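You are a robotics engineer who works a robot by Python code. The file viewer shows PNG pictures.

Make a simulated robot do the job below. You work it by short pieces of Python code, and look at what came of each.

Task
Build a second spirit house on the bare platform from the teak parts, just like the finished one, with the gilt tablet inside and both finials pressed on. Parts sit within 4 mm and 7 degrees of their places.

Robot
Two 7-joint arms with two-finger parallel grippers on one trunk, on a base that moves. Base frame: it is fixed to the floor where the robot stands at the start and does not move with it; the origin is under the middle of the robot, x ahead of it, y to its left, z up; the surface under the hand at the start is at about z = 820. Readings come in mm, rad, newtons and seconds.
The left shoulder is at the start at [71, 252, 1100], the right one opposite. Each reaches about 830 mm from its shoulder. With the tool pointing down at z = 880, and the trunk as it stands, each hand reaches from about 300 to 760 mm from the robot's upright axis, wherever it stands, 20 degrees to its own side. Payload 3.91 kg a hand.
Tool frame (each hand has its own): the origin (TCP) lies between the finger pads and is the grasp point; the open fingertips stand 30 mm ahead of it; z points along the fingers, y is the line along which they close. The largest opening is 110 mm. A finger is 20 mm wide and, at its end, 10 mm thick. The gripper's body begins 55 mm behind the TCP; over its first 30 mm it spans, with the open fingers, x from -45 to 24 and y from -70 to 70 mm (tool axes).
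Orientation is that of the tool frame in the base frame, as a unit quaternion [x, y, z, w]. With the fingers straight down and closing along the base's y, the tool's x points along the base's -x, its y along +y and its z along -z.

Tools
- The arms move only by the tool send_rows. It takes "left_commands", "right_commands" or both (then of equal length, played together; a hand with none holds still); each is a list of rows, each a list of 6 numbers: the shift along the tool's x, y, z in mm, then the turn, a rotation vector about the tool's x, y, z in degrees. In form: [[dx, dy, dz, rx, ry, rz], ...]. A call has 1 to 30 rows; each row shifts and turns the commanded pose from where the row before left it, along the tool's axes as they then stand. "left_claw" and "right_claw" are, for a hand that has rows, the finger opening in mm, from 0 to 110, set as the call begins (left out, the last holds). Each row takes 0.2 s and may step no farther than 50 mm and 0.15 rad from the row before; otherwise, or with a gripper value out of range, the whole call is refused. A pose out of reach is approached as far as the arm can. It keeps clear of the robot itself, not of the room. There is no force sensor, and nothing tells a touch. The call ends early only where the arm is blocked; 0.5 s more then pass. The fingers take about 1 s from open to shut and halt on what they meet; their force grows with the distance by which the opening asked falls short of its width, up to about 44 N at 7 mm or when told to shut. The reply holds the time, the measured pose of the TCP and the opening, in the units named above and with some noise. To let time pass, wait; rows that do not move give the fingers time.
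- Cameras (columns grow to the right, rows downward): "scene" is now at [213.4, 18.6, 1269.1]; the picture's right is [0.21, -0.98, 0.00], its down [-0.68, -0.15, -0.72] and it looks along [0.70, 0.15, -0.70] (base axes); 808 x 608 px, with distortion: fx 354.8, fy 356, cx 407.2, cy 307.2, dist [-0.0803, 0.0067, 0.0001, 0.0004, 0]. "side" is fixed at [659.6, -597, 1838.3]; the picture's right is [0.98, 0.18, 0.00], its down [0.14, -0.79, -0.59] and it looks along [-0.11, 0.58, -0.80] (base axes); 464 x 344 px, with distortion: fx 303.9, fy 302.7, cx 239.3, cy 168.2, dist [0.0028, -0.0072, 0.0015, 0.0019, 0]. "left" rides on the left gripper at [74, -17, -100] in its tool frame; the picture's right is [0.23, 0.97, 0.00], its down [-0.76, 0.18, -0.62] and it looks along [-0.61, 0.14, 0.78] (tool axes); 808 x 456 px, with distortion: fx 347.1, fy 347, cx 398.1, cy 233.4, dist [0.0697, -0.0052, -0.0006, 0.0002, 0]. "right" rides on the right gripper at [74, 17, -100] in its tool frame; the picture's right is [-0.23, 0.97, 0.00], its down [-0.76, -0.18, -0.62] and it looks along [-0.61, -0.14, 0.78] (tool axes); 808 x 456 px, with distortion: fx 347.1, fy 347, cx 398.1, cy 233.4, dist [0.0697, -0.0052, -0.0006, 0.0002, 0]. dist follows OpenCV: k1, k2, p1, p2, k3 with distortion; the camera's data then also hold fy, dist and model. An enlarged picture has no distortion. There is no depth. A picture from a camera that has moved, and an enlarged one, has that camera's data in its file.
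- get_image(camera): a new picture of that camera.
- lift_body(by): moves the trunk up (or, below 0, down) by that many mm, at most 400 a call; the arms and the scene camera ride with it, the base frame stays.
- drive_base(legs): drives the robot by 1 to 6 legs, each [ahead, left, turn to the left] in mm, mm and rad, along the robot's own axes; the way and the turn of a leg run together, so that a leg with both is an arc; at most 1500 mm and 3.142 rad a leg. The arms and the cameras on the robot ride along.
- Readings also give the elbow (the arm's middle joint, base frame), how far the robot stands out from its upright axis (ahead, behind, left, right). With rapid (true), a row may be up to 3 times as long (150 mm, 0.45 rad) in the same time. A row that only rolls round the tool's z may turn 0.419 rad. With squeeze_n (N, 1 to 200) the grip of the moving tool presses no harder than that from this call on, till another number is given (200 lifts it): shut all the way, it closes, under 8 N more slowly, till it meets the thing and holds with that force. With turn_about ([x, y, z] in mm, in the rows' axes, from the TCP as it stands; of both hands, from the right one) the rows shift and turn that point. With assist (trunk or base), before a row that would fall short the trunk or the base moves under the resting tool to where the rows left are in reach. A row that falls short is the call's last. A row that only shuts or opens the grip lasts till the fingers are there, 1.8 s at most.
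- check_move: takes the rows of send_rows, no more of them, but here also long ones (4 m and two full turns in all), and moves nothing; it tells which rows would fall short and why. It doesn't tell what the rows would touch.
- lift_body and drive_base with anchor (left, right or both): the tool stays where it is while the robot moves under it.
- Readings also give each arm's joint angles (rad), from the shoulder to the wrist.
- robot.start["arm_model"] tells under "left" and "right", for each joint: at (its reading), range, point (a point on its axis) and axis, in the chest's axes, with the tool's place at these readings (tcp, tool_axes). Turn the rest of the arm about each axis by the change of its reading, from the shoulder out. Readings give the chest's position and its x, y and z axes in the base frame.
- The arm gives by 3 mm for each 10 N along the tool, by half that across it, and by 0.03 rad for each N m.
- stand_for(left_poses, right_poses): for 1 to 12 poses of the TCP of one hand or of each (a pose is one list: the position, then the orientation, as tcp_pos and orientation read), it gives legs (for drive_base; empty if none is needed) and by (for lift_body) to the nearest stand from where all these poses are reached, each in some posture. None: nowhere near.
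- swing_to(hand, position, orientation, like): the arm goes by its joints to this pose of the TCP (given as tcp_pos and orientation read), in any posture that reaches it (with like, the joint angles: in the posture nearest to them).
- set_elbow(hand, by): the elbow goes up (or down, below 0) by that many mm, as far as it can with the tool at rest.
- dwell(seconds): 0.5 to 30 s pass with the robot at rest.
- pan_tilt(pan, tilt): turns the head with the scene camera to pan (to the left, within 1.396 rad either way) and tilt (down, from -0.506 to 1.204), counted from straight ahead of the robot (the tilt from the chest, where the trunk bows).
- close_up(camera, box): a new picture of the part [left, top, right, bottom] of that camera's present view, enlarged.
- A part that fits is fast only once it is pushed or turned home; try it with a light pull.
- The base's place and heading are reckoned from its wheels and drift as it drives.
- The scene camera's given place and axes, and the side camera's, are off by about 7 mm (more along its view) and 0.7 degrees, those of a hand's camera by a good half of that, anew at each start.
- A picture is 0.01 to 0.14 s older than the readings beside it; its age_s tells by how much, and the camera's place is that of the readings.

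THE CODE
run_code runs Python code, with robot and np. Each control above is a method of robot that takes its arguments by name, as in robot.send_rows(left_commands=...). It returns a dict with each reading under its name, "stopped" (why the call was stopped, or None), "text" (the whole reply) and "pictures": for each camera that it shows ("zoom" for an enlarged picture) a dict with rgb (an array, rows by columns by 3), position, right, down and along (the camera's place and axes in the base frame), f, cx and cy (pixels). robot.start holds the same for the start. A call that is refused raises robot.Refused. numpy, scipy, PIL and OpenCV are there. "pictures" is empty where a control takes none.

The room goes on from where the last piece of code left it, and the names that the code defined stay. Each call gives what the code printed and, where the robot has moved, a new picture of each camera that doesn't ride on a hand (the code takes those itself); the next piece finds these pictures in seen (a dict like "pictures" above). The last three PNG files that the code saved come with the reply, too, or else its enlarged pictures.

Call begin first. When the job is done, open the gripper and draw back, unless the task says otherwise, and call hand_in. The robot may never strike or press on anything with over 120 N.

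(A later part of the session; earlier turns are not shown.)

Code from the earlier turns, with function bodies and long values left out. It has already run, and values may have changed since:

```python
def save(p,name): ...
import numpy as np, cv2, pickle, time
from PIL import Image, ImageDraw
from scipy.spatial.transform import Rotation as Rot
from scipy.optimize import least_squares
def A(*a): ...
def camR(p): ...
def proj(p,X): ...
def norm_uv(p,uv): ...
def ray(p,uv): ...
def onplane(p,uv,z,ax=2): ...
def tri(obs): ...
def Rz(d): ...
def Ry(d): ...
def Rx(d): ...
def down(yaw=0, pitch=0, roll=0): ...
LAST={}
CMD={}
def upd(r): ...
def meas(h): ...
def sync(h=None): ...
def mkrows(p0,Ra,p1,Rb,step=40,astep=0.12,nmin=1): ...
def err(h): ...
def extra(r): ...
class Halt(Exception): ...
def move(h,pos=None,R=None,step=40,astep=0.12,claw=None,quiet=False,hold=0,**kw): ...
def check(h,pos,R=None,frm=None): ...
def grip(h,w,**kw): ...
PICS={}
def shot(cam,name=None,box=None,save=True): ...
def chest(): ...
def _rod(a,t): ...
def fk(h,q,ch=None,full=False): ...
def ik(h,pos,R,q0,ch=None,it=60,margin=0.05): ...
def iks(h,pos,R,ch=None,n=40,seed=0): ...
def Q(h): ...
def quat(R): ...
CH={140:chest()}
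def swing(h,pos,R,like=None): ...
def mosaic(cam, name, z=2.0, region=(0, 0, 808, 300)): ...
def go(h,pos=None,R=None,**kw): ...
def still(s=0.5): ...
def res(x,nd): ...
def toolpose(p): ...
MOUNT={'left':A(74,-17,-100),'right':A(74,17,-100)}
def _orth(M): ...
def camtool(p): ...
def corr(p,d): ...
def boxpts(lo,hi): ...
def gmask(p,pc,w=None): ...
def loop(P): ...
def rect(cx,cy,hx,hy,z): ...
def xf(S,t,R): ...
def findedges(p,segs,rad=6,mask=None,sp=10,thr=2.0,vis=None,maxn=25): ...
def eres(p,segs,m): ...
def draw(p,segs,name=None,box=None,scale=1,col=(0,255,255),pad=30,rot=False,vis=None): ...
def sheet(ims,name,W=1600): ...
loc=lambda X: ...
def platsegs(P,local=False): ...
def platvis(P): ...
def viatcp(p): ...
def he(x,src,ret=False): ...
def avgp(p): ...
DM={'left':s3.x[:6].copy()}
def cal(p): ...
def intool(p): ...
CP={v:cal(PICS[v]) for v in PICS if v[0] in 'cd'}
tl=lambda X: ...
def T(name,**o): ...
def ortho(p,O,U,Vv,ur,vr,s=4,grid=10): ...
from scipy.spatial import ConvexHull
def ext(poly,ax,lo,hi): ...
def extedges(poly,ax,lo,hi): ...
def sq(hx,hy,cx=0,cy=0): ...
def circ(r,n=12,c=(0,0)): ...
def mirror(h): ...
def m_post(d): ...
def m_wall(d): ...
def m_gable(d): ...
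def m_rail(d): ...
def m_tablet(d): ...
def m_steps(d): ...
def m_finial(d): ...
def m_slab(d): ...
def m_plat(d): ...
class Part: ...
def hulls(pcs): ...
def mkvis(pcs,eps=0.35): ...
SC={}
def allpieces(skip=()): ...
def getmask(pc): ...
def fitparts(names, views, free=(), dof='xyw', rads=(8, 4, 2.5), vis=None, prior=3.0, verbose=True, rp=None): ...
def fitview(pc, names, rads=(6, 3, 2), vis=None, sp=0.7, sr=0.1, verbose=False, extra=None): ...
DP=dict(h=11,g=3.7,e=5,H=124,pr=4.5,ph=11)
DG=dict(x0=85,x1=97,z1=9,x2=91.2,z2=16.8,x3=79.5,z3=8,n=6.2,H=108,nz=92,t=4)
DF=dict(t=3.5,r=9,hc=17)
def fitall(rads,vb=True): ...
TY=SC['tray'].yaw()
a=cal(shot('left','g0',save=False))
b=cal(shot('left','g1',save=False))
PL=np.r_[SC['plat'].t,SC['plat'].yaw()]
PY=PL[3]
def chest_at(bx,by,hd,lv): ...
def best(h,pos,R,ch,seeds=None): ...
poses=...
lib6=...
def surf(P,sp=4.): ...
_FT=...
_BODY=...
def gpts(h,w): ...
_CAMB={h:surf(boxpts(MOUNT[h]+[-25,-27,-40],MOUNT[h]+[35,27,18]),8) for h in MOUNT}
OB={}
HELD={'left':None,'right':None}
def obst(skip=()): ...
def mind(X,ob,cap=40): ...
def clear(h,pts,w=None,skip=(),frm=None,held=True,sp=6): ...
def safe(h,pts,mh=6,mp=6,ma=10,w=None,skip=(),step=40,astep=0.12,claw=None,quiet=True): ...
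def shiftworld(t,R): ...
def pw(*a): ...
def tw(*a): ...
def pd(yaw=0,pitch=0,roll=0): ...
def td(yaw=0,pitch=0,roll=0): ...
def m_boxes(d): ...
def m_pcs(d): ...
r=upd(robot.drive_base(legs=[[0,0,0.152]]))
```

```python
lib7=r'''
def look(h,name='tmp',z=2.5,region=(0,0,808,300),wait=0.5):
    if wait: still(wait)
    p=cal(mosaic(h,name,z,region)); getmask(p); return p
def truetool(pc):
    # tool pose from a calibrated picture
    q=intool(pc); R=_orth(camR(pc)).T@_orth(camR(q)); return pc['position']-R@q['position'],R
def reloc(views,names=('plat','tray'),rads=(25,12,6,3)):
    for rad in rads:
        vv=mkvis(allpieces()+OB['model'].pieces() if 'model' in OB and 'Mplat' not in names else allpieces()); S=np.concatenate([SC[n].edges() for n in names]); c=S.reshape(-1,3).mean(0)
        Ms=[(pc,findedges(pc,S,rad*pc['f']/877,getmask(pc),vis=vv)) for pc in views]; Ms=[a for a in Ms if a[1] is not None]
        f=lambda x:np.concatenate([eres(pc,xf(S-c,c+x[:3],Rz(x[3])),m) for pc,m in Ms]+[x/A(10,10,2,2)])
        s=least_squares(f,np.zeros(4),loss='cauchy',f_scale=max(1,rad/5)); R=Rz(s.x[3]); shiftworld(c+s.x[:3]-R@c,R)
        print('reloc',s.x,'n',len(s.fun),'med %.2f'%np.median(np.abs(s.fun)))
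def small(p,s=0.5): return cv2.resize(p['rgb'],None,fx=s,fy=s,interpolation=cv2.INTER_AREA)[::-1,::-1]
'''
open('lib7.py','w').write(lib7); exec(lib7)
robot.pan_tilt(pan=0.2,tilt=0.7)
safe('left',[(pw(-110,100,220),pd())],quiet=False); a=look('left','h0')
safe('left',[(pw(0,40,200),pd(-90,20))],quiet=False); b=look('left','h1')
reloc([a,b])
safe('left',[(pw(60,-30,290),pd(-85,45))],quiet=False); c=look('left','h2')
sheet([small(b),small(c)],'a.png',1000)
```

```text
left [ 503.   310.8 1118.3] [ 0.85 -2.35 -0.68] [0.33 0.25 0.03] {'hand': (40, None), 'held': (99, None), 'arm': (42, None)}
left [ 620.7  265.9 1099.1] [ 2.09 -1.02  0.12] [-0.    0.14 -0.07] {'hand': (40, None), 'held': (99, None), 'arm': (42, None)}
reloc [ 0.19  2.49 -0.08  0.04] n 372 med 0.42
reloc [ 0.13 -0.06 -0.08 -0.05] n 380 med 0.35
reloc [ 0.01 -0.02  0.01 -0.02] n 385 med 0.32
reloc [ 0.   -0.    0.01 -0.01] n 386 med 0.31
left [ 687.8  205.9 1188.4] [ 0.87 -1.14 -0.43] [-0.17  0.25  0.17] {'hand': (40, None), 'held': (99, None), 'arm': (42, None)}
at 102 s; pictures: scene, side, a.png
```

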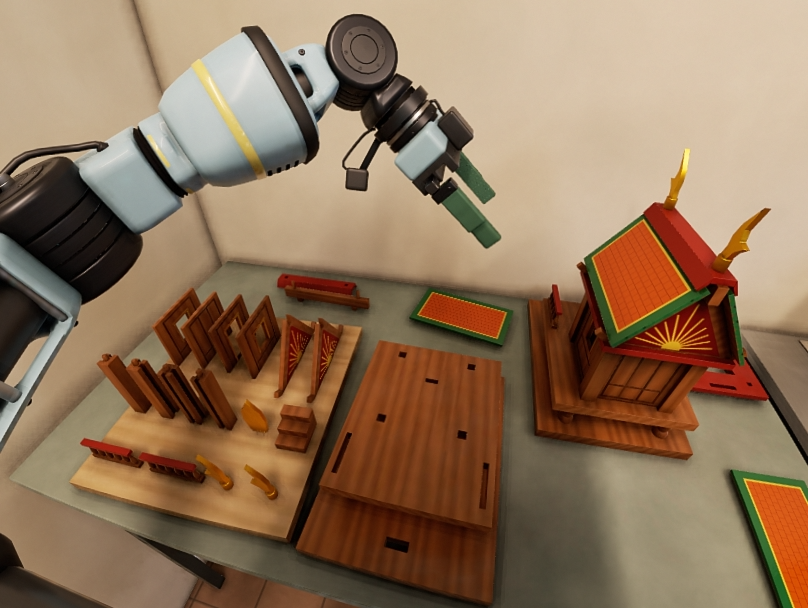

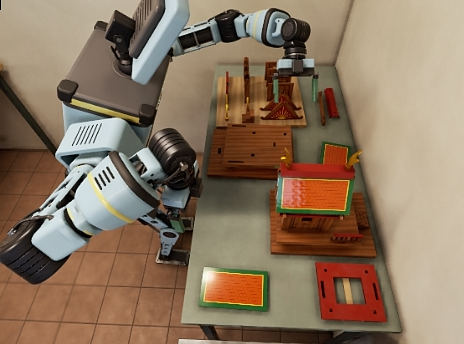

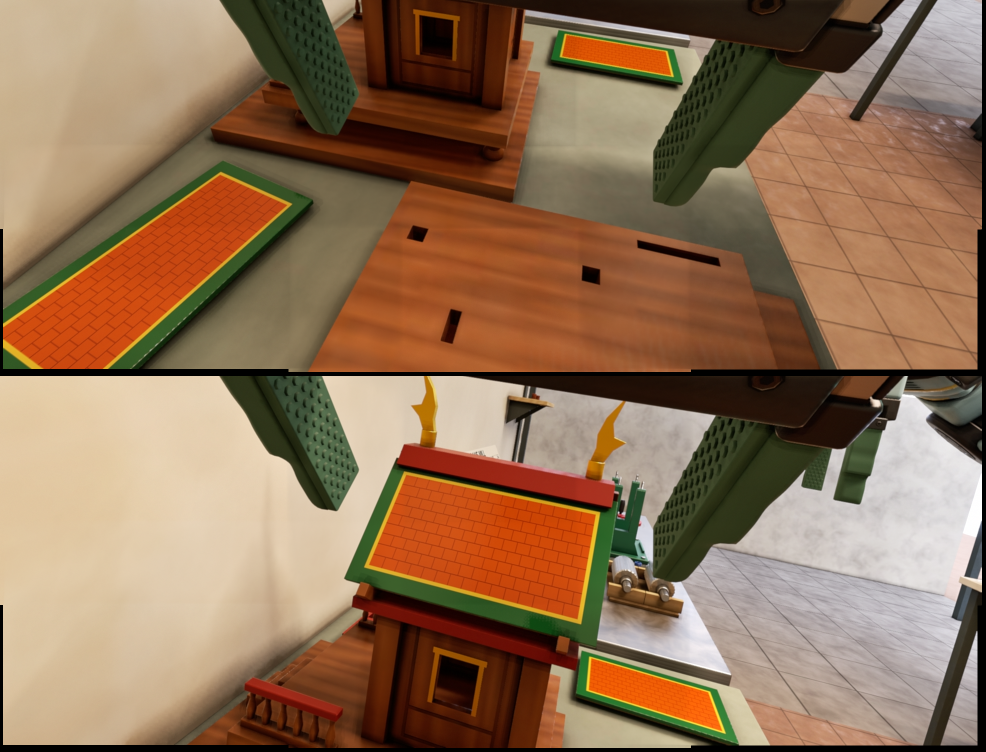

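```python
H={'h0':a,'h1':b,'h2':c}
def tryview(n,P,R,h='left',z=3):
    try: safe(h,[(P,R)],mh=20); H[n]=look(h,n,z)
    except Halt as e: print(n,'skipped')
tryview('h3',A(560,60,1180),pd(-40,40))
tryview('h4',A(540,0,1080),pd(-25,45))
safe('left',[(A(560,200,1150),pd(-25,30))])
tryview('h5',A(720,260,1020),pd(0,20))
safe('left',[(A(700,300,1100),pd(20,20))])
tryview('h6',A(740,520,1060),pd(10,10))
sheet([small(H[n],0.45) for n in('h3','h4') if n in H],'a.png',1100);sheet([small(H[n],0.45) for n in('h5','h6') if n in H],'b.png',1100)
```

```text
at 112 s; pictures: scene, side, a.png, b.png
```

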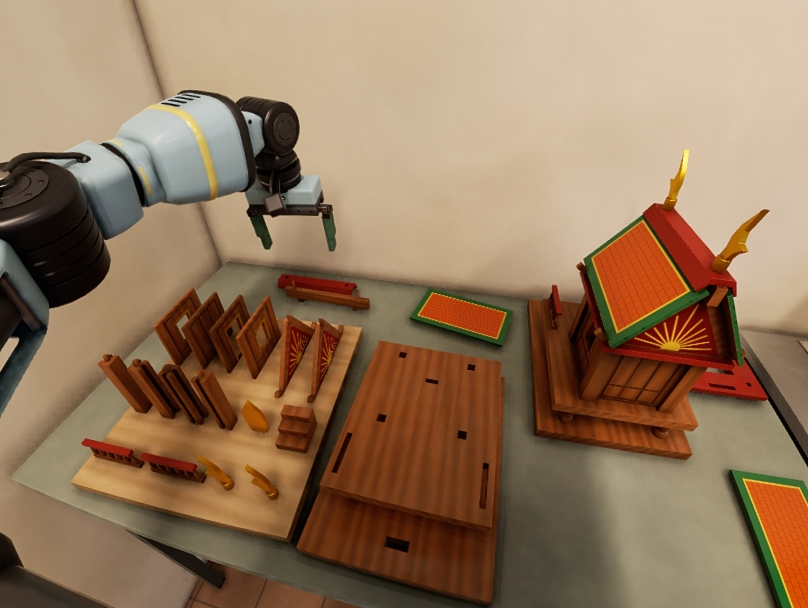

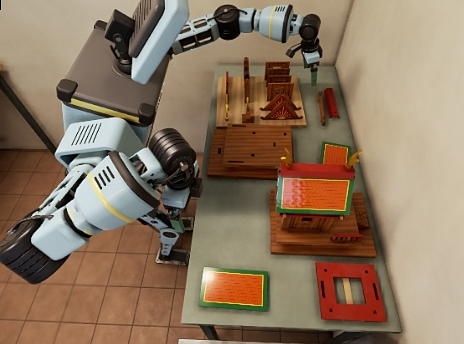

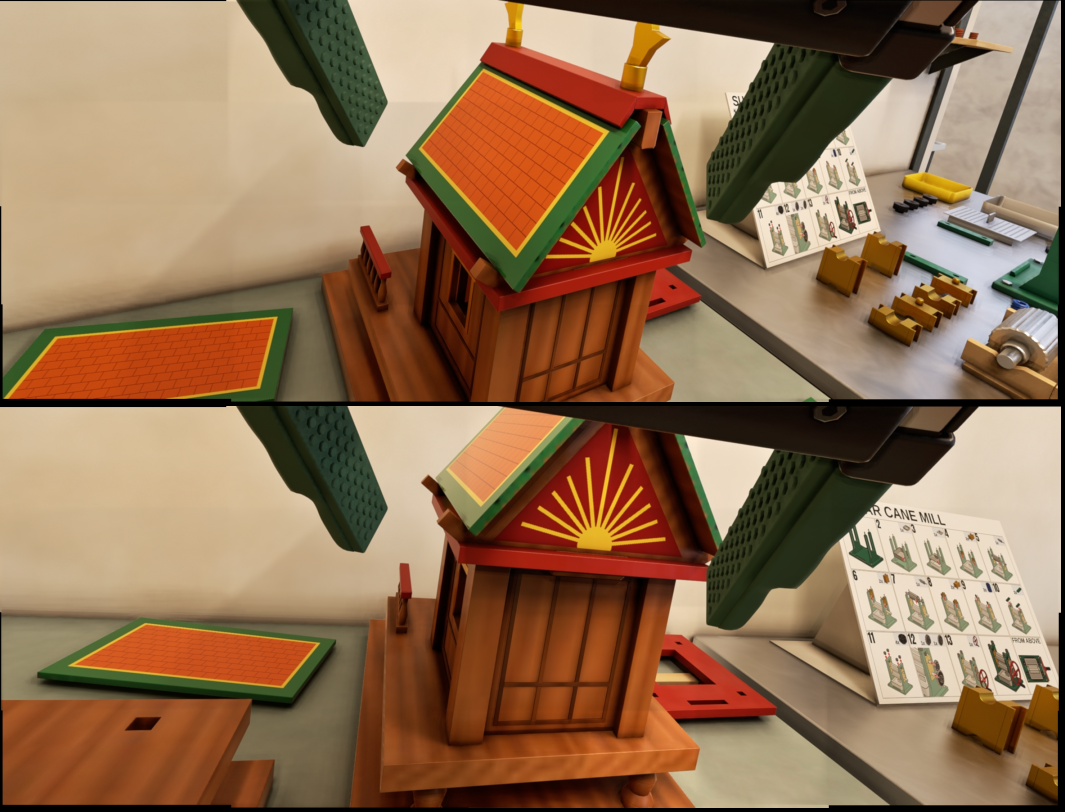

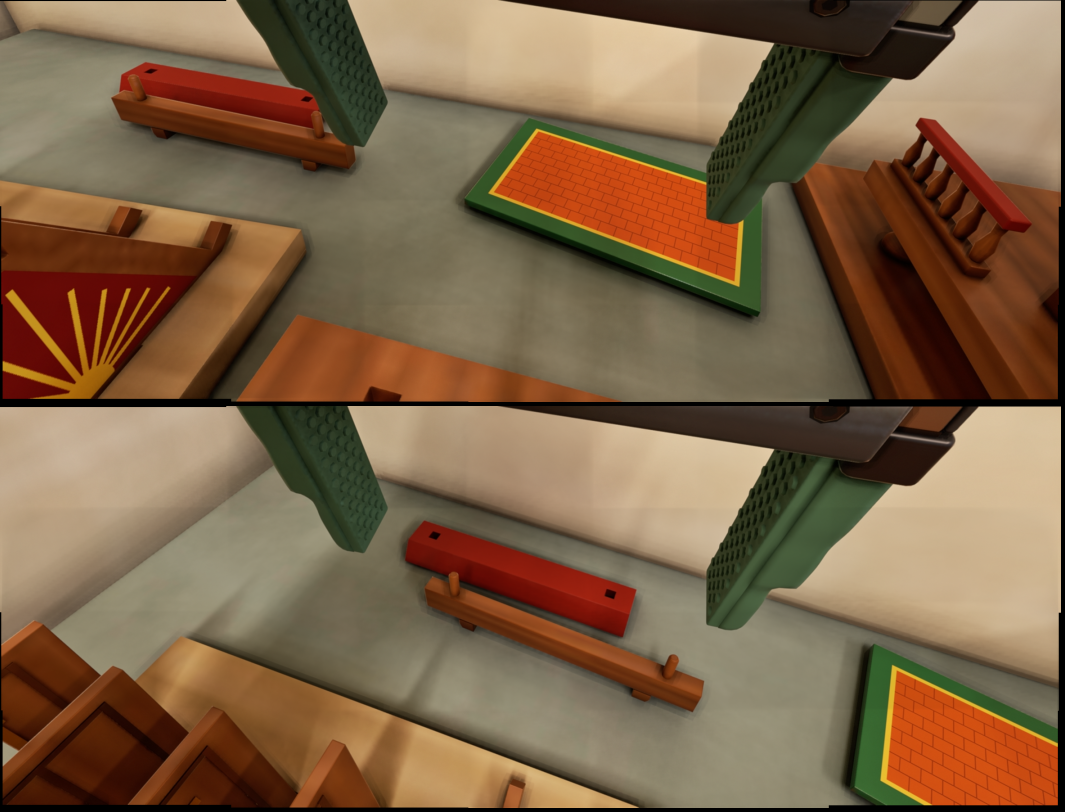

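```python
for n in('h0','h1','h5','h6'): H[n],d=fitview(H[n],['plat','tray'] if n!='h6' else ['tray','W1','W2','W3','W4'],verbose=True)
# corners of the finished house's base from c3/c0 (old frame, shift of about 2.5 mm) for a first guess
c1=onplane(CP['c3'],(865,588),843.2)[0]+A(0.3,2.4,0); c0=onplane(CP['c0'],(283,352),843.2)[0]; c2=onplane(CP['c1'],(0,425),843.2)[0]; print(c1,c0,c2)
f1=onplane(H['h1'],((982-213)*2,(372-129)*2),843.2)[0]; f2=onplane(H['h1'],((982-515)*2,(372-189)*2),843.2)[0]; print(f1,f2)
my=np.degrees(np.arctan2(*(f2-f1)[1::-1])); print(my)
SC['Mplat']=Part(m_plat,dict(th=17.8,bt=22),f2-Rz(my)@A(105,-125,-55.8),Rz(my)); print(SC['Mplat'].t)
mw=lambda *a: SC['Mplat'].t+SC['Mplat'].R@A(*a)
vis=mkvis(allpieces()+[xf(boxpts((-76,-71,0),(76,71,125)),SC['Mplat'].t,SC['Mplat'].R),xf(ext([(-90,125),(90,125),(0,250)],0,-100,100),SC['Mplat'].t,SC['Mplat'].R)])
fitparts(['Mplat'],[H[n] for n in('h1','h2','h3','h4','h5')],[],'xyw',(20,10,5,3),vis=vis); print(SC['Mplat'].t,SC['Mplat'].yaw())
mx,my_,mz=SC['Mplat'].R.T
ims=[ortho(H['h3'],mw(105,0,0),my_,mz,(-110,110),(110,300),4),ortho(H['h2'],mw(0,0,0),-mx,mz,(-130,130),(200,370),3.2),ortho(H['h4'],mw(76,0,0),my_,mz,(-110,110),(-10,170),4),ortho(H['h2'],mw(0,-85,0),-mx,mz,(-130,130),(90,180),3.2)]
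sheet(ims,'a.png',1800)
```

```text
view [ 0.17  0.04  0.75 -0.    0.03  0.06] n 240 med 0.20 in 0.96
view [-0.07  0.5  -0.5  -0.06  0.    0.03] n 141 med 0.13 in 0.98
view [-0.06  1.43 -0.11 -0.01  0.07  0.09] n 46 med 0.17 in 0.96
view [-0.43  1.42 -0.13 -0.06 -0.11  0.06] n 144 med 0.41 in 0.77
[645.66  62.98 843.2 ] [650.05  48.9  843.2 ] [ 680.7 -183.1  843.2]
[995.3  98.8 843.2] [652.09  49.15 843.2 ]
-171.7689370998733
[773.91 -59.53 899.  ]
['Mplat'] n 631 med 0.59 in 0.65 {} sd [0.05 0.05 0.03]
[773.35 -58.85 899.  ] -172.0570892803008
at 112 s; pictures: a.png
```

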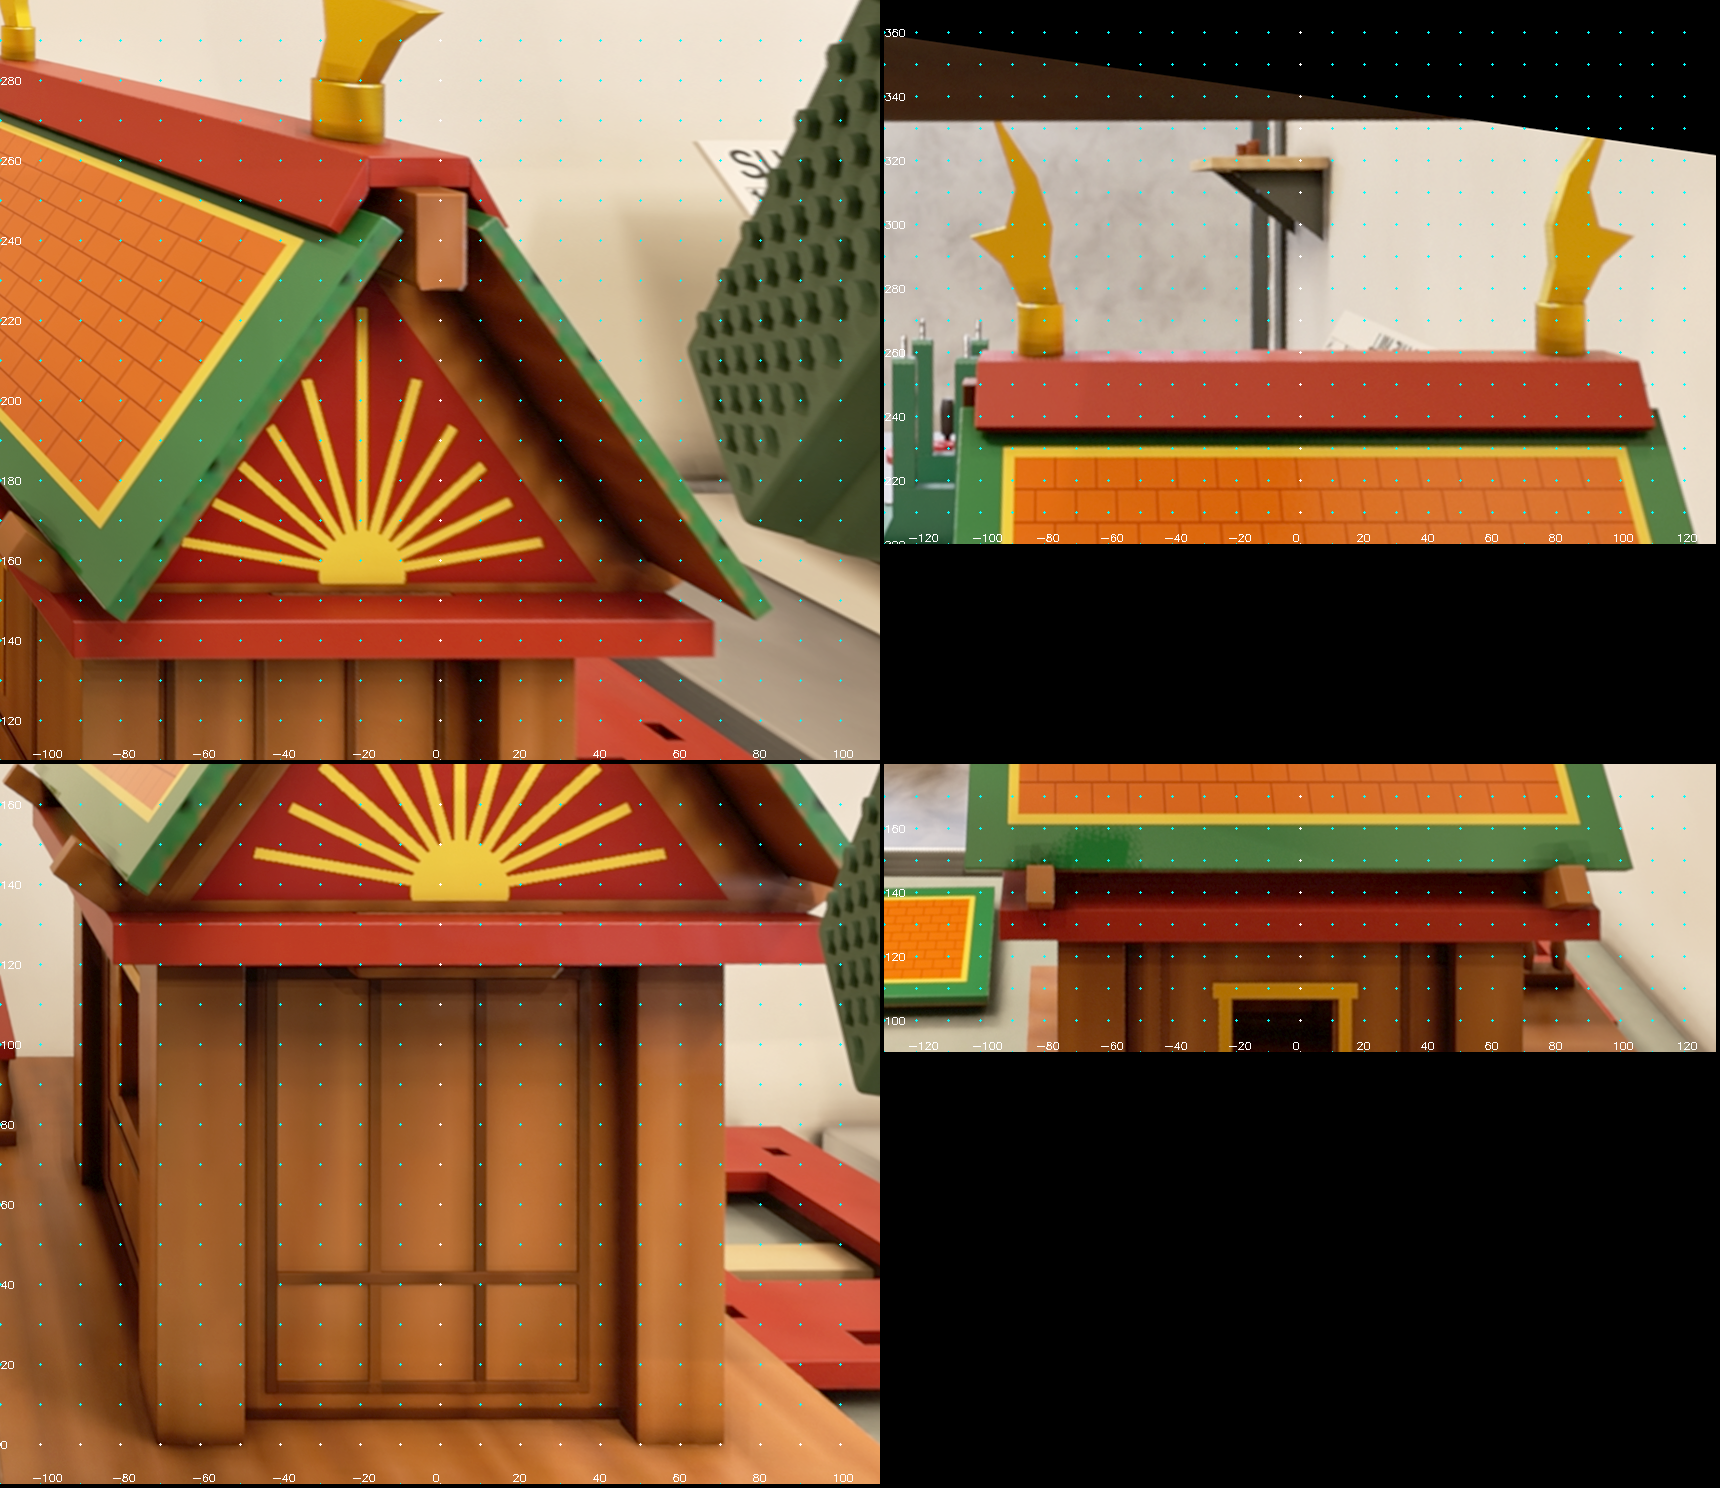

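```python
lib8=r'''
def m_plate(d):
    X,Y,T,a,b=d['X'],d['Y'],d['T'],d['a'],d['b']
    pcs=[boxpts((a,-Y,0),(X,Y,T)),boxpts((-X,-Y,0),(-a,Y,T)),boxpts((-a,b,0),(a,Y,T)),boxpts((-a,-Y,0),(a,-b,T))]
    E=[extedges(sq(X,Y),2,0,T),extedges(sq(a,b),2,0,T)]+[rect(s*d['px'],u*d['py'],d['ph'],d['ph'],T) for s in(1,-1) for u in(1,-1)]+[rect(s*d['gx'],0,d['gw'],d['gl'],T) for s in(1,-1)]
    return pcs,np.concatenate(E)
def m_panel(d):
    # x along the ridge, y across, z out of the tiled face; z=0 is the underside
    X,Y,T=d['X'],d['Y'],d['T']; pcs=[boxpts((-X,-Y,0),(X,Y,T))]
    E=[extedges(sq(X,Y),2,0,T),rect(0,0,d['a'],d['b'],T+d['e']),rect(0,0,d['a']-d['s'],d['b']-d['s'],T+d['e'])]
    for c in d.get('cleats',[]): pcs.append(boxpts(*c))
    return pcs,np.concatenate(E)
def m_beam(d):
    X,w,Hh=d['X'],d['w'],d['H']; pcs=[boxpts((-X,-w,0),(X,w,Hh))]+[ext(circ(d['pr'],8,(s*d['px'],0)),2,Hh,Hh+d['ph']) for s in(1,-1)]
    for s in(1,-1): pcs.append(boxpts((s*d['l0'],-d['lw'],-d['lh']),(s*d['l1'],d['lw'],d['lt'])))
    return pcs,extedges(sq(X,w),2,0,Hh)
def m_cap(d):
    # z=0 is the top face
    X=d['X']; h=[(0,-d['T']),(d['a'],-d['T']),(d['y1'],d['z1']),(d['y2'],d['z2']),(d['a'],0)]
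    pcs=[boxpts((-X,-d['a'],-d['T']),(X,d['a'],0))]+[ext([(s*y,z) for y,z in h[1:]],0,-X,X) for s in(1,-1)]
    E=[extedges(mirror(h[1:]),0,-X,X)]+[rect(s*d['px'],0,d['ph'],d['ph'],0) for s in(1,-1)]
    return pcs,np.concatenate(E)
'''
open('lib8.py','w').write(lib8); exec(lib8)
DPl=dict(X=93,Y=85,T=10,a=45,b=40,px=65,py=60,ph=5,gx=80,gw=4,gl=25)
DPa=dict(X=105,Y=60,T=5,a=93,b=48,s=3.5,e=0.2)
DB=dict(X=105,w=6,H=24,pr=4,px=82,ph=20,l0=66,l1=75,lw=10,lh=6,lt=0)
DC=dict(X=101,T=7,a=12.5,y1=21,z1=-21,y2=24,z2=-18,px=82,ph=4.5)
RM=SC['Mplat'].R
for n,x,y,r in(('MP1',65,-60,90),('MP2',65,60,180),('MP3',-65,60,-90),('MP4',-65,-60,0)): SC[n]=Part(m_post,DP,mw(x,y,0),RM@Rz(r))
SC['Mwalls']=Part(m_boxes,dict(b=[((-68,-63,0),(68,63,125))]),mw(0,0,0),RM)
SC['Mplate']=Part(m_plate,DPl,mw(0,0,125),RM)
SC['MG1']=Part(m_gable,DG,mw(80,0,135),RM@Rz(90));SC['MG2']=Part(m_gable,DG,mw(-80,0,135),RM@Rz(90))
SL=np.degrees(np.arctan2(DG['H']-DG['z3'],DG['x3']-DG['n'])); print(SL)
def panelpose(s):  # s=+1: the +y side
    c,sn=np.cos(np.radians(SL)),np.sin(np.radians(SL)); return A(0,s*(DG['x3']-60*c),135+DG['z3']+60*sn),Rx(-s*SL)
for n,s_ in(('MA',-1),('MB',1)): t,R=panelpose(s_); SC[n]=Part(m_panel,DPa,mw(*t),RM@R)
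SC['Mbeam']=Part(m_beam,DB,mw(0,0,227.3),RM); SC['Mcap']=Part(m_cap,DC,mw(0,0,259),RM)
SC['MF1']=Part(m_finial,DF,mw(82,0,259),RM);SC['MF2']=Part(m_finial,DF,mw(-82,0,259),RM@Rz(180))
MV=['h1','h2','h3','h4']
for n in MV[1:]: H[n],d=fitview(H[n],['Mplat','MP1','MP2','MP3','MP4','MG1'],(8,4,2),verbose=True)
VV=[H[n] for n in MV]
fitparts(['Mplate'],VV,['X','Y','T'],'xyz'); fitparts(['MG1','MG2'],VV,[],'xyz')
fitparts(['MA','MB'],VV,['X','Y','T','a','b','s'],'xyzu',(10,5,3)); fitparts(['Mbeam'],VV,['w','H'],'xyz'); fitparts(['Mcap'],VV,['X','T','a','y1','z1','y2','z2'],'xyz',(10,5,3)); fitparts(['MF1','MF2'],VV,[],'xyz')
ml=lambda X:(X-SC['Mplat'].t)@RM
for n in SC:
    if n[0]=='M': print(n,ml(SC[n].t),Rot.from_matrix(RM.T@SC[n].R).as_euler('xyz',degrees=True))
print(panelpose(1))
vis=mkvis(allpieces()); E=np.concatenate([p.edges() for k,p in SC.items() if k[0]=='M'])
draw(H['h3'],E,'a.png',box=[700,150,1600,900],vis=vis,rot=True,scale=1.3)
```

```text
54.70061859019201
view [ 0.1   0.53  0.23 -0.05  0.01  0.03] n 212 med 0.27 in 0.83
view [ 0.48  0.22 -0.52 -0.01  0.08 -0.04] n 285 med 0.28 in 0.94
view [ 1.07  0.24  0.89 -0.04  0.17  0.01] n 429 med 0.34 in 0.84
['Mplate'] n 295 med 0.33 in 0.85 {'X': 93.59, 'Y': 85.12, 'T': 10.1} sd [0.13 0.12 0.07]
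['MG1', 'MG2'] n 221 med 0.62 in 0.62 {} sd [0.13 0.08 0.07]
['MA', 'MB'] n 846 med 0.23 in 0.91 {'X': 105.05, 'Y': 60.52, 'T': 5.63, 'a': 91.83, 'b': 47.27, 's': -0.0} sd [0.04 0.06 0.05 0.05]
['Mbeam'] n 39 med 0.04 in 0.92 {'w': 6.21, 'H': 23.94} sd [0.22 0.2  0.22]
['Mcap'] n 218 med 0.32 in 0.75 {'X': 100.56, 'T': 7.36, 'a': 13.09, 'y1': 24.97, 'z1': -24.08, 'y2': 21.05, 'z2': -18.59} sd [0.22 0.16 0.07]
['MF1', 'MF2'] n 82 med 0.44 in 0.78 {} sd [0.16 0.25 0.15]
Mplat [0. 0. 0.] [0. 0. 0.]
MP1 [ 65. -60.   0.] [ 0.  0. 90.]
MP2 [65. 60.  0.] [  0.   0. 180.]
MP3 [-65.  60.   0.] [  0.   0. -90.]
MP4 [-65. -60.   0.] [0. 0. 0.]
Mwalls [0. 0. 0.] [0. 0. 0.]
Mplate [ -0.18   0.25 125.16] [0. 0. 0.]
MG1 [ 80.71  -0.18 135.18] [ 0.  0. 90.]
MG2 [-80.83  -0.12 135.46] [ 0.  0. 90.]
MA [ -0.   -44.36 193.41] [54.66  0.01 -0.  ]
MB [ -0.52  44.75 193.49] [-54.76   0.01  -0.  ]
Mbeam [ -0.23   0.64 227.79] [0. 0. 0.]
Mcap [ -0.2    0.84 259.47] [0. 0. 0.]
MF1 [ 82.64  -0.47 259.16] [0. 0. 0.]
MF2 [-83.17   0.76 259.46] [  0.   0. 180.]
(array([  0.  ,  44.65, 191.81]), array([[ 1.  , -0.  ,  0.  ],
       [ 0.  ,  0.58,  0.82],
       [-0.  , -0.82,  0.58]]))
at 112 s; pictures: a.png
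```

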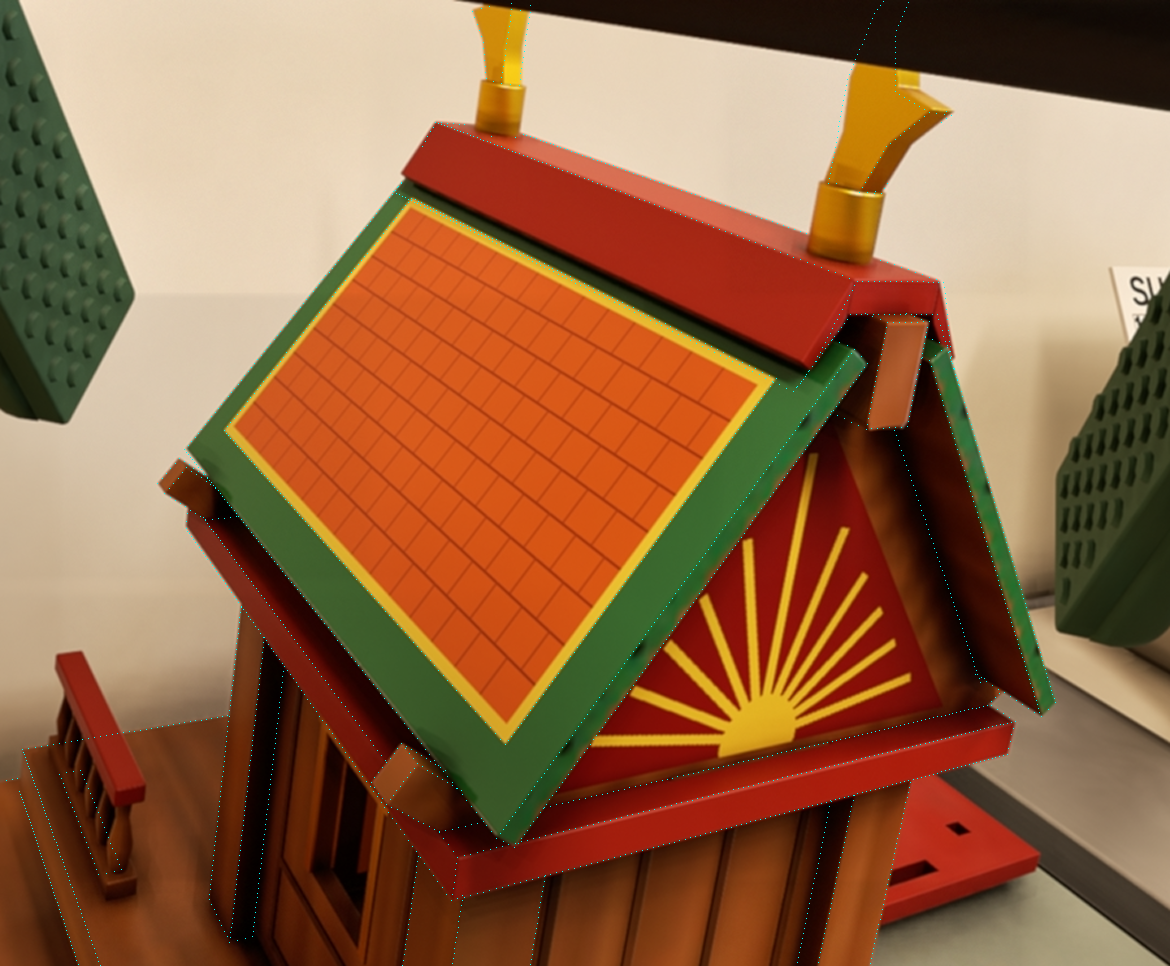

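```python
DPa['s']=0; DPa['T']=5.8; DPa['e']=0.1
safe('left',[(pw(0,100,250),pd(0,10)),(pw(-20,0,140),pd())],quiet=False)
def vpose(h,names,z=1.5,region=(130,0,670,300)):
    pc=look(h,z=z,region=region,wait=0); pc,d=fitview(pc,names,(6,3,2),sp=1.5,sr=0.15); return truetool(pc)+(pc,)
pl=lambda X:(X-SC['plat'].t)@SC['plat'].R
P=pw(-20,0,140)
for d in [(0,0,0),(.5,0,0),(.5,0,0),(.5,0,0),(-.5,0,0),(-.5,0,0),(0,.5,0),(0,.5,0),(0,-1,0),(0,0,-1),(0,0,-1),(0,0,-10),(0,0,-10),(0,0,-10),(0,0,10),(0,0,10)]:
    P=P+SC['plat'].R@A(*d); move('left',P,quiet=True); t,R,pc=vpose('left',['plat'])
    print(d,'read',pl(meas('left')[0])-pl(P),'cam',pl(camtool(PICS['tmp'])[0])-pl(P),'vis',pl(t)-pl(P),np.degrees(Rot.from_matrix(R@pd().T).as_rotvec()),LAST['chest position'])
Image.new('RGB',(8,8)).save('a.png')
```

```text
left [ 603.7  227.6 1039.2] [-0.2   0.43  0.37] [-0.12  0.11  0.07] {'hand': (40, None), 'held': (99, None), 'arm': (42, None)}
(0, 0, 0) read [-0.35  0.47  0.67] cam [-1.18 -1.17 -1.12] vis [ 0.21  0.43 -0.6 ] [-0.18 -0.23  0.09] [138.1, 101.7, 1184.9]
(0.5, 0, 0) read [-0.24  1.3   0.17] cam [ 0.39  0.02 -0.41] vis [ 0.78  1.   -0.35] [-0.25 -0.3   0.11] [137.9, 101.9, 1184.9]
(0.5, 0, 0) read [ 1.47 -0.37 -0.93] cam [ 2.06 -2.15 -0.4 ] vis [ 1.56  0.08 -0.53] [-0.22 -0.26  0.09] [138.0, 101.9, 1184.9]
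(0.5, 0, 0) read [ 1.53  0.06 -0.13] cam [ 1.66 -1.05  0.25] vis [ 1.51  0.87 -0.41] [-0.25 -0.29  0.1 ] [137.9, 101.9, 1184.9]
(-0.5, 0, 0) read [-0.19 -0.78 -0.93] cam [ 0.24 -0.97 -0.7 ] vis [ 0.98  0.42 -0.7 ] [-0.22 -0.24  0.07] [137.9, 101.9, 1184.9]
(-0.5, 0, 0) read [ 0.31 -0.78 -0.83] cam [ 0.86 -0.99 -0.58] vis [ 1.56  0.45 -0.46] [-0.22 -0.26  0.08] [137.9, 101.9, 1184.9]
(0, 0.5, 0) read [ 0.32 -1.18 -0.73] cam [ 0.87 -1.38 -0.48] vis [ 1.58 -0.02 -0.4 ] [-0.21 -0.27  0.09] [137.9, 101.9, 1184.9]
(0, 0.5, 0) read [ 0.42 -1.69 -0.73] cam [ 0.87 -1.87 -0.48] vis [ 1.58 -0.46 -0.41] [-0.22 -0.27  0.09] [137.9, 101.9, 1184.9]
(0, -1, 0) read [ 1.67 -1.24 -1.53] cam [ 0.26 -1.61 -0.34] vis [ 0.94 -0.42 -0.48] [-0.24 -0.26  0.1 ] [137.9, 101.9, 1184.9]
(0, 0, -1) read [ 1.67 -1.24 -0.53] cam [ 0.17 -1.6   0.66] vis [ 0.82 -0.56  0.54] [-0.25 -0.28  0.09] [137.9, 101.9, 1184.9]
(0, 0, -1) read [ 1.18 -1.08 -0.23] cam [ 1.29 -1.43 -0.39] vis [ 0.91 -0.65 -0.44] [-0.2  -0.25  0.1 ] [137.9, 101.9, 1184.9]
(0, 0, -10) read [ 2.16 -0.5   0.77] cam [ 1.62  0.7  -0.75] vis [ 1.99 -0.32 -0.08] [-0.18 -0.19  0.11] [138.1, 102.0, 1184.9]
(0, 0, -10) read [ 0.46 -2.91 -0.13] cam [ 1.12 -2.19 -0.37] vis [ 1.07 -1.78 -0.06] [-0.19 -0.27  0.1 ] [137.9, 101.9, 1184.9]
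(0, 0, -10) read [ 0.54 -1.41  0.37] cam [ 0.21 -0.97 -0.03] vis [ 1.65 -1.41 -0.39] [-0.22 -0.2   0.11] [138.0, 101.9, 1184.9]
(0, 0, 10) read [ 0.93 -2.36  0.57] cam [ 0.91 -2.25  0.19] vis [ 1.12 -1.61 -0.15] [-0.21 -0.23  0.09] [137.0, 101.0, 1186.4]
(0, 0, 10) read [ 0.33 -1.48 -0.13] cam [ 0.42 -1.56 -0.06] vis [ 0.96 -1.53 -0.46] [-0.22 -0.28  0.09] [137.0, 101.0, 1186.4]
at 123 s; pictures: scene, side, a.png
```

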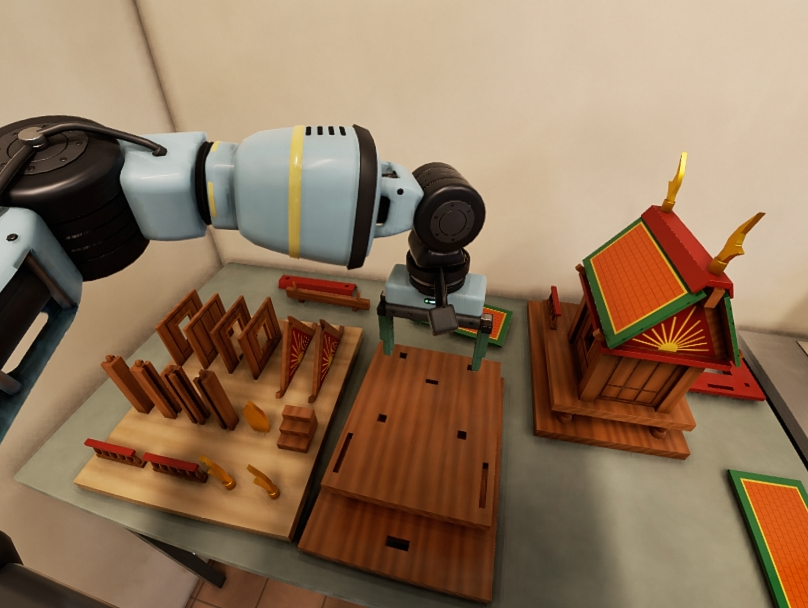

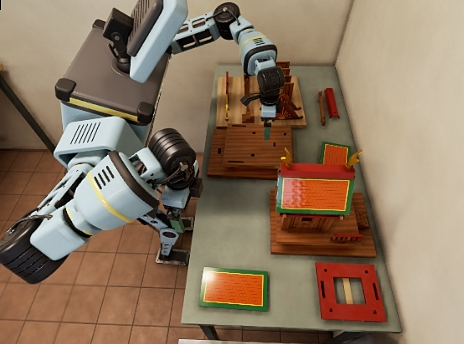

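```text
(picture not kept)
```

```python
lib9=r'''
def statics(h): return [k for k in SC if k not in [v[0] for v in HELD.values() if v] and k not in LOOSE]
LOOSE=set()
def carry(h,t,R):
    if HELD[h]: n,a,B=HELD[h]; SC[n].t=R@a+t; SC[n].R=R@B
def inview(pc,names):
    out=[]
    for n in names:
        E=SC[n].edges().reshape(-1,3)
        if len(E)==0: continue
        c=(E-pc['position'])@camR(pc).T
        if ((c[:,2]>20)&(np.abs(c[:,0])<1.3*c[:,2])&(np.abs(c[:,1])<0.9*c[:,2])).any(): out.append(n)
    return out
def vpose(h,names=None,z=1.6,region=(60,0,750,300),wait=0,rads=(7,3,2),vb=False):
    pc=look(h,z=z,region=region,wait=wait); carry(h,*truetool(pc))
    pc,d=fitview(pc,inview(pc,names or statics(h)),rads,sp=1.5,sr=0.15,verbose=vb); t,R=truetool(pc); carry(h,t,R); LP[h]=pc
    return t,R,pc
LP={}
def rv(R): return np.degrees(Rot.from_matrix(R).as_rotvec())
def servo(h,pos,R,names=None,tol=0.3,tolz=0.7,tolr=0.25,n=6,vb=True,**kw):
    for i in range(n+1):
        t,Rt,pc=vpose(h,names,**kw); e=pos-t; er=rv(R@Rt.T)
        if (np.abs(e[:2]).max()<tol and abs(e[2])<tolz and np.abs(er).max()<tolr) or i==n: break
        if np.abs(e).max()>9: print('servo error too large',e); raise Halt('servo')
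        g=1 if i<2 else 0.7
        move(h,CMD[h][0]+g*e,Rot.from_rotvec(np.radians(g*er)).as_matrix()@CMD[h][1],quiet=True)
    if vb: print('servo',i,'left over',e,er)
    return t,Rt,pc
def fingerpcs(w):
    return [boxpts((-10,s*w/2,-55),(10,s*(w/2+14),30)) for s in(1,-1)]
def inhand(h,pc=None,dof='xyzuvw',prior=1.0,rads=(8,4,2.5),free=(),show=None):
    pc=pc or look(h,z=2.5,region=(200,0,600,300)); n,t,R=HELD[h]; pt=Part(SC[n].f,SC[n].d,t,R); q=intool(pc); q['_m']=getmask(pc)
    for rad in rads:
        vis=mkvis(pt.pieces()+fingerpcs(LAST[h+'_opening'])); s=fitparts([pt],[q],free,dof,(rad,),vis=vis,prior=prior,verbose=rad==rads[-1])
    print('in hand',pt.t,'change',pt.t-t,rv(pt.R@R.T)); HELD[h]=(n,pt.t,pt.R)
    if show: draw(q,pt.edges(),show,box='auto',vis=vis,rot=True,pad=60)
    return pc
def toolfor(h,t,R):
    n,a,B=HELD[h]; Rt=R@B.T; return t-Rt@a,Rt
def rel(h,d,step=10,**kw): return move(h,CMD[h][0]+np.array(d,float),step=step,quiet=True,**kw)
def approach(h,name,pos,R,w,up=70,mh=1.5,names=None,via=(),mid=15):
    ax=-R[:,2]
    c=clear(h,[(pos,R)],w,frm=(pos+ax*up,R)); print('way in',c)
    if c['hand'][0]<mh: raise Halt('near')
    safe(h,list(via)+[(pos+ax*up,R)],claw=w); t,Rt,pc=servo(h,pos+ax*up,R,names,tol=0.8,tolz=2,tolr=0.4,vb=False)
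    rel(h,-ax*(up-mid),step=15); servo(h,pos+ax*mid,R,names,tol=0.8,tolz=1.5,vb=False); rel(h,-ax*mid,step=8)
    return servo(h,pos,R,names,tol=0.4)
def take(h,name,sq=200):
    r=upd(robot.send_rows(**{h+'_commands':[[0.]*6],h+'_claw':0.},squeeze_n=sq)); still(0.5)
    t,R,pc=vpose(h,[k for k in statics(h) if k!=name]); p=SC[name]; HELD[h]=(name,R.T@(p.t-t),R.T@p.R)
    print('opening',LAST[h+'_opening'],'grip',HELD[h][1],rv(HELD[h][2]))
def state(name):
    p=SC[name]; P=SC['plat']; return (p.t-P.t)@P.R,Rot.from_matrix(P.R.T@p.R).as_euler('xyz',degrees=True)
def scn(P,half=40,name=None,cam='scene'):
    p=shot(cam); uv=proj(p,P)[0]; Hh,W=p['rgb'].shape[:2]; hw=half*W/Hh
    l=np.clip(uv[0]-hw,0,W-2*hw); t=np.clip(uv[1]-half,0,Hh-2*half); z=shot(cam,box=[l,t,l+2*hw,t+2*half])
    if name: Image.fromarray(z['rgb']).save(name)
    return z
'''
open('lib9.py','w').write(lib9); exec(lib9)
t0=time.time()
t,R,pc=approach('left','T',tw(145,105,76),td(-90),24,up=90,via=[(pw(-20,0,230),pd()),(tw(145,105,260),td(-90))]); print(time.time()-t0)
sheet([small(pc,0.8)],'a.png')
```

```text
way in {'hand': (8.8, 'T'), 'held': (99, None), 'arm': (42, None)}
servo 3 left over [ 0.2  -0.33  0.17] [-0.1  -0.09 -0.  ]
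66.62610101699829
at 136 s; pictures: scene, side, a.png
```

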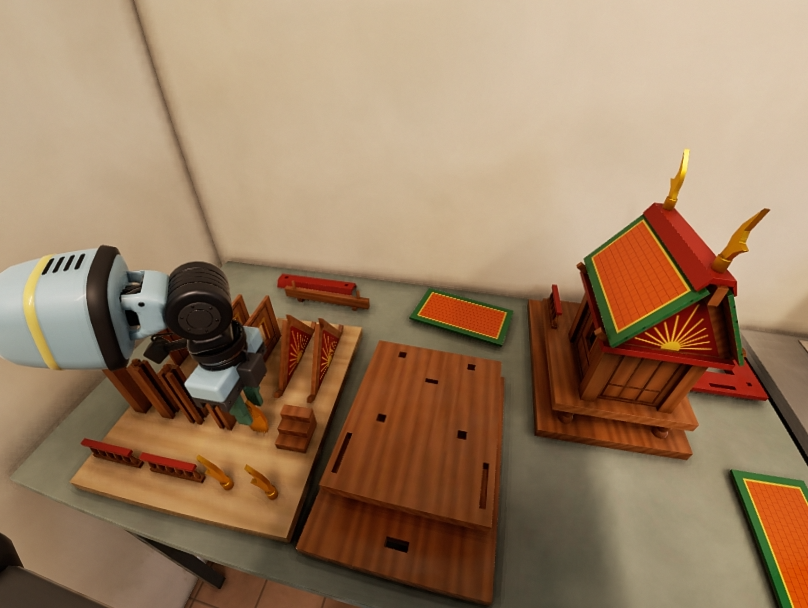

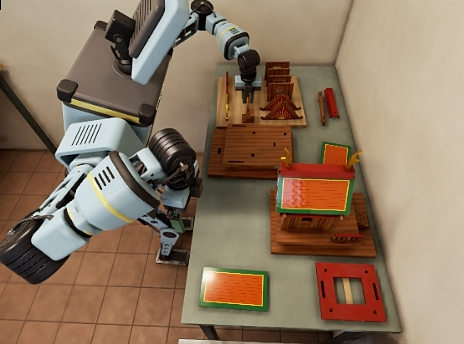

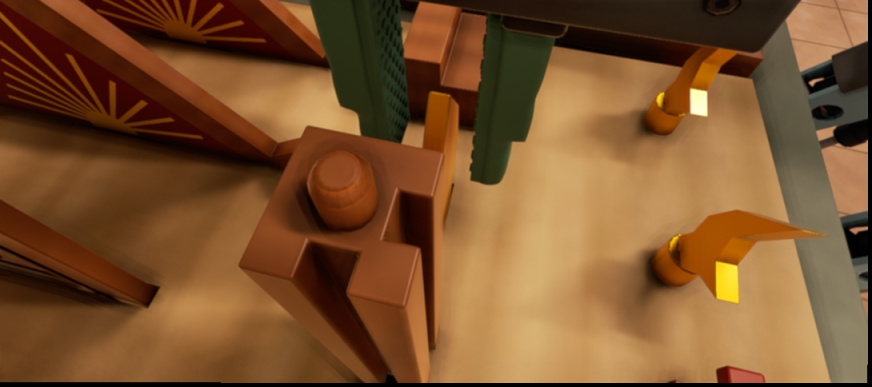

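```python
take('left','T'); rel('left',(0,0,25),step=6); print(err('left')); rel('left',(0,0,90),step=20)
safe('left',[(tw(145,105,230),td(-90)),(pw(-30,0,170),pd(-90))])
pc=inhand('left',show='a.png'); vpose('left',vb=True)
z=scn(SC['T'].t+[0,0,25],45,'b.png')
```

```text
opening 5.9 grip [-0.51  0.18 75.96] [127.36 127.09   0.09]
(array([ 3.44, -1.17, -0.48]), array([ 0.07, -0.09,  0.13]))
 n 49 med 0.33 in 0.80 {} sd [0.27 0.09 0.72 0.15 0.18 0.47]
in hand [ 0.17 -1.03 74.64] change [ 0.68 -1.21 -1.32] [ 0.47 -2.09  0.49]
view [ 0.74 -0.89 -0.36 -0.07  0.02 -0.04] n 188 med 0.26 in 0.95
at 144 s; pictures: scene, side, a.png, b.png
```

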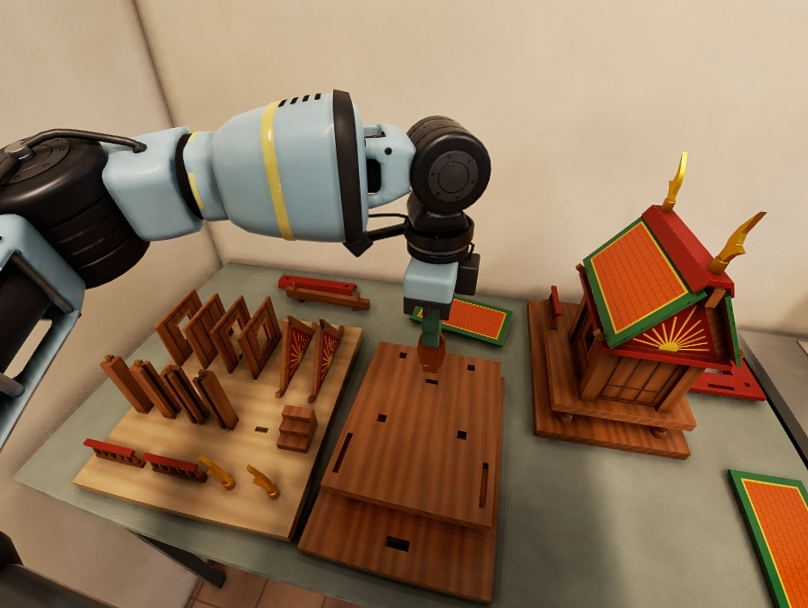

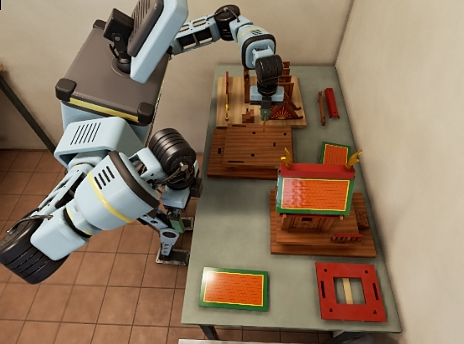

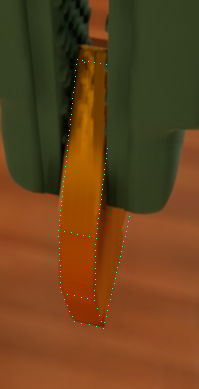

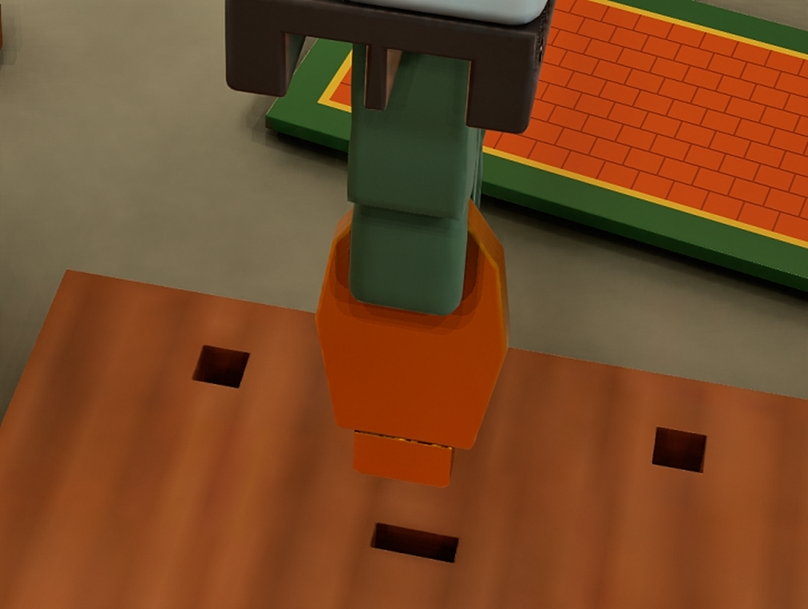

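```python
lib10=r'''
def robotpcs(h,t=None,R=None):
    if t is None: t,R=meas(h)
    w=LAST[h+'_opening']; c=MOUNT[h]
    P=[boxpts((-11,s*w/2,-55),(11,s*(w/2+18),31)) for s in(1,-1)]+[boxpts((-47,-75,-135),(30,75,-53)),boxpts((-58,-58,-250),(58,58,-135)),boxpts(c-[25,27,45],c+[35,27,20])]
    P=[xf(p,t,R) for p in P]; J=fk(h,Q(h),None,True)[2]; B=boxpts((-65,)*3,(65,)*3)
    return P+[np.vstack([B+J[3],B+J[5]]),np.vstack([B+J[3],B+J[1]])]
def sview(P=None,half=110,z=3,names=None,rads=(10,5,2.5),vb=True,extra=()):
    # registered head-camera mosaic around point P
    p0=corr(shot('scene'),DM['scene'])
    if P is None: reg=(0,0,808,608)
    else:
        u,v=proj(p0,P)[0]; hw=max(half*1.33,404/z); hh=max(half,304/z); u=np.clip(u,hw,808-hw); v=np.clip(v,hh,608-hh); reg=(u-hw,v-hh,u+hw,v+hh)
    pc=corr(mosaic('scene','stmp',z,reg),DM['scene']); getmask(pc)
    rp=robotpcs('left')+robotpcs('right'); vis=mkvis(allpieces()+rp)
    pc,d=fitview(pc,inview(pc,names or statics('left')),rads,vis=vis,sp=2,sr=0.2,verbose=vb)
    pc['d']=d; return pc
def inhand2(h,free=(),show='a.png',dof='xyzuvw',rads=(8,4,2.5),prior=1.5,half=110,z=4,names=None,hz=2.2):
    t,R,pc=vpose(h,names,z=hz,vb=True); n,a,B=HELD[h]; ps=sview(SC[n].edges().reshape(-1,3).mean(0),half,z,names)
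    for rad in rads:
        fp=[xf(p,t,R) for p in fingerpcs(LAST[h+'_opening'])]+robotpcs(h,t,R)[2:3]
        vis=mkvis(allpieces()+fp); fitparts([n],[pc,ps],free,dof,(rad,),vis=vis,prior=prior,verbose=rad==rads[-1])
    p=SC[n]; HELD[h]=(n,R.T@(p.t-t),R.T@p.R); print('in hand',HELD[h][1],'change',HELD[h][1]-a,rv(HELD[h][2]@B.T))
    if show: sheet([draw(pc,p.edges(),box='auto',vis=vis,rot=True,pad=40),draw(ps,p.edges(),box='auto',vis=vis,pad=50)],show)
    return pc,ps
'''
open('lib10.py','w').write(lib10); exec(lib10)
DM['scene']=np.zeros(6)
ps=mosaic('scene','s0',2,(0,150,808,608)); getmask(ps)
vis=mkvis(allpieces()+robotpcs('left')+robotpcs('right'))
q,d=fitview(ps,statics('left'),(30,20,12,8,4,2),vis=vis,sp=10,sr=1,verbose=True); DM['scene']=d
pc,ps=inhand2('left')
```

```text
view [-0.64 -3.85 -0.52 -0.41 -0.08  0.31] n 1849 med 0.29 in 0.86
view [ 0.7  -0.89 -0.3  -0.09  0.02 -0.05] n 218 med 0.22 in 0.93
view [ 0.16  0.38  0.23 -0.05  0.03  0.01] n 713 med 0.19 in 0.94
['T'] n 98 med 0.35 in 0.79 {} sd [0.13 0.16 0.27 0.29 0.2  0.61]
in hand [-0.96 -0.92 75.33] change [-1.13  0.11  0.69] [-0.    2.08  1.15]
at 144 s; pictures: a.png
```

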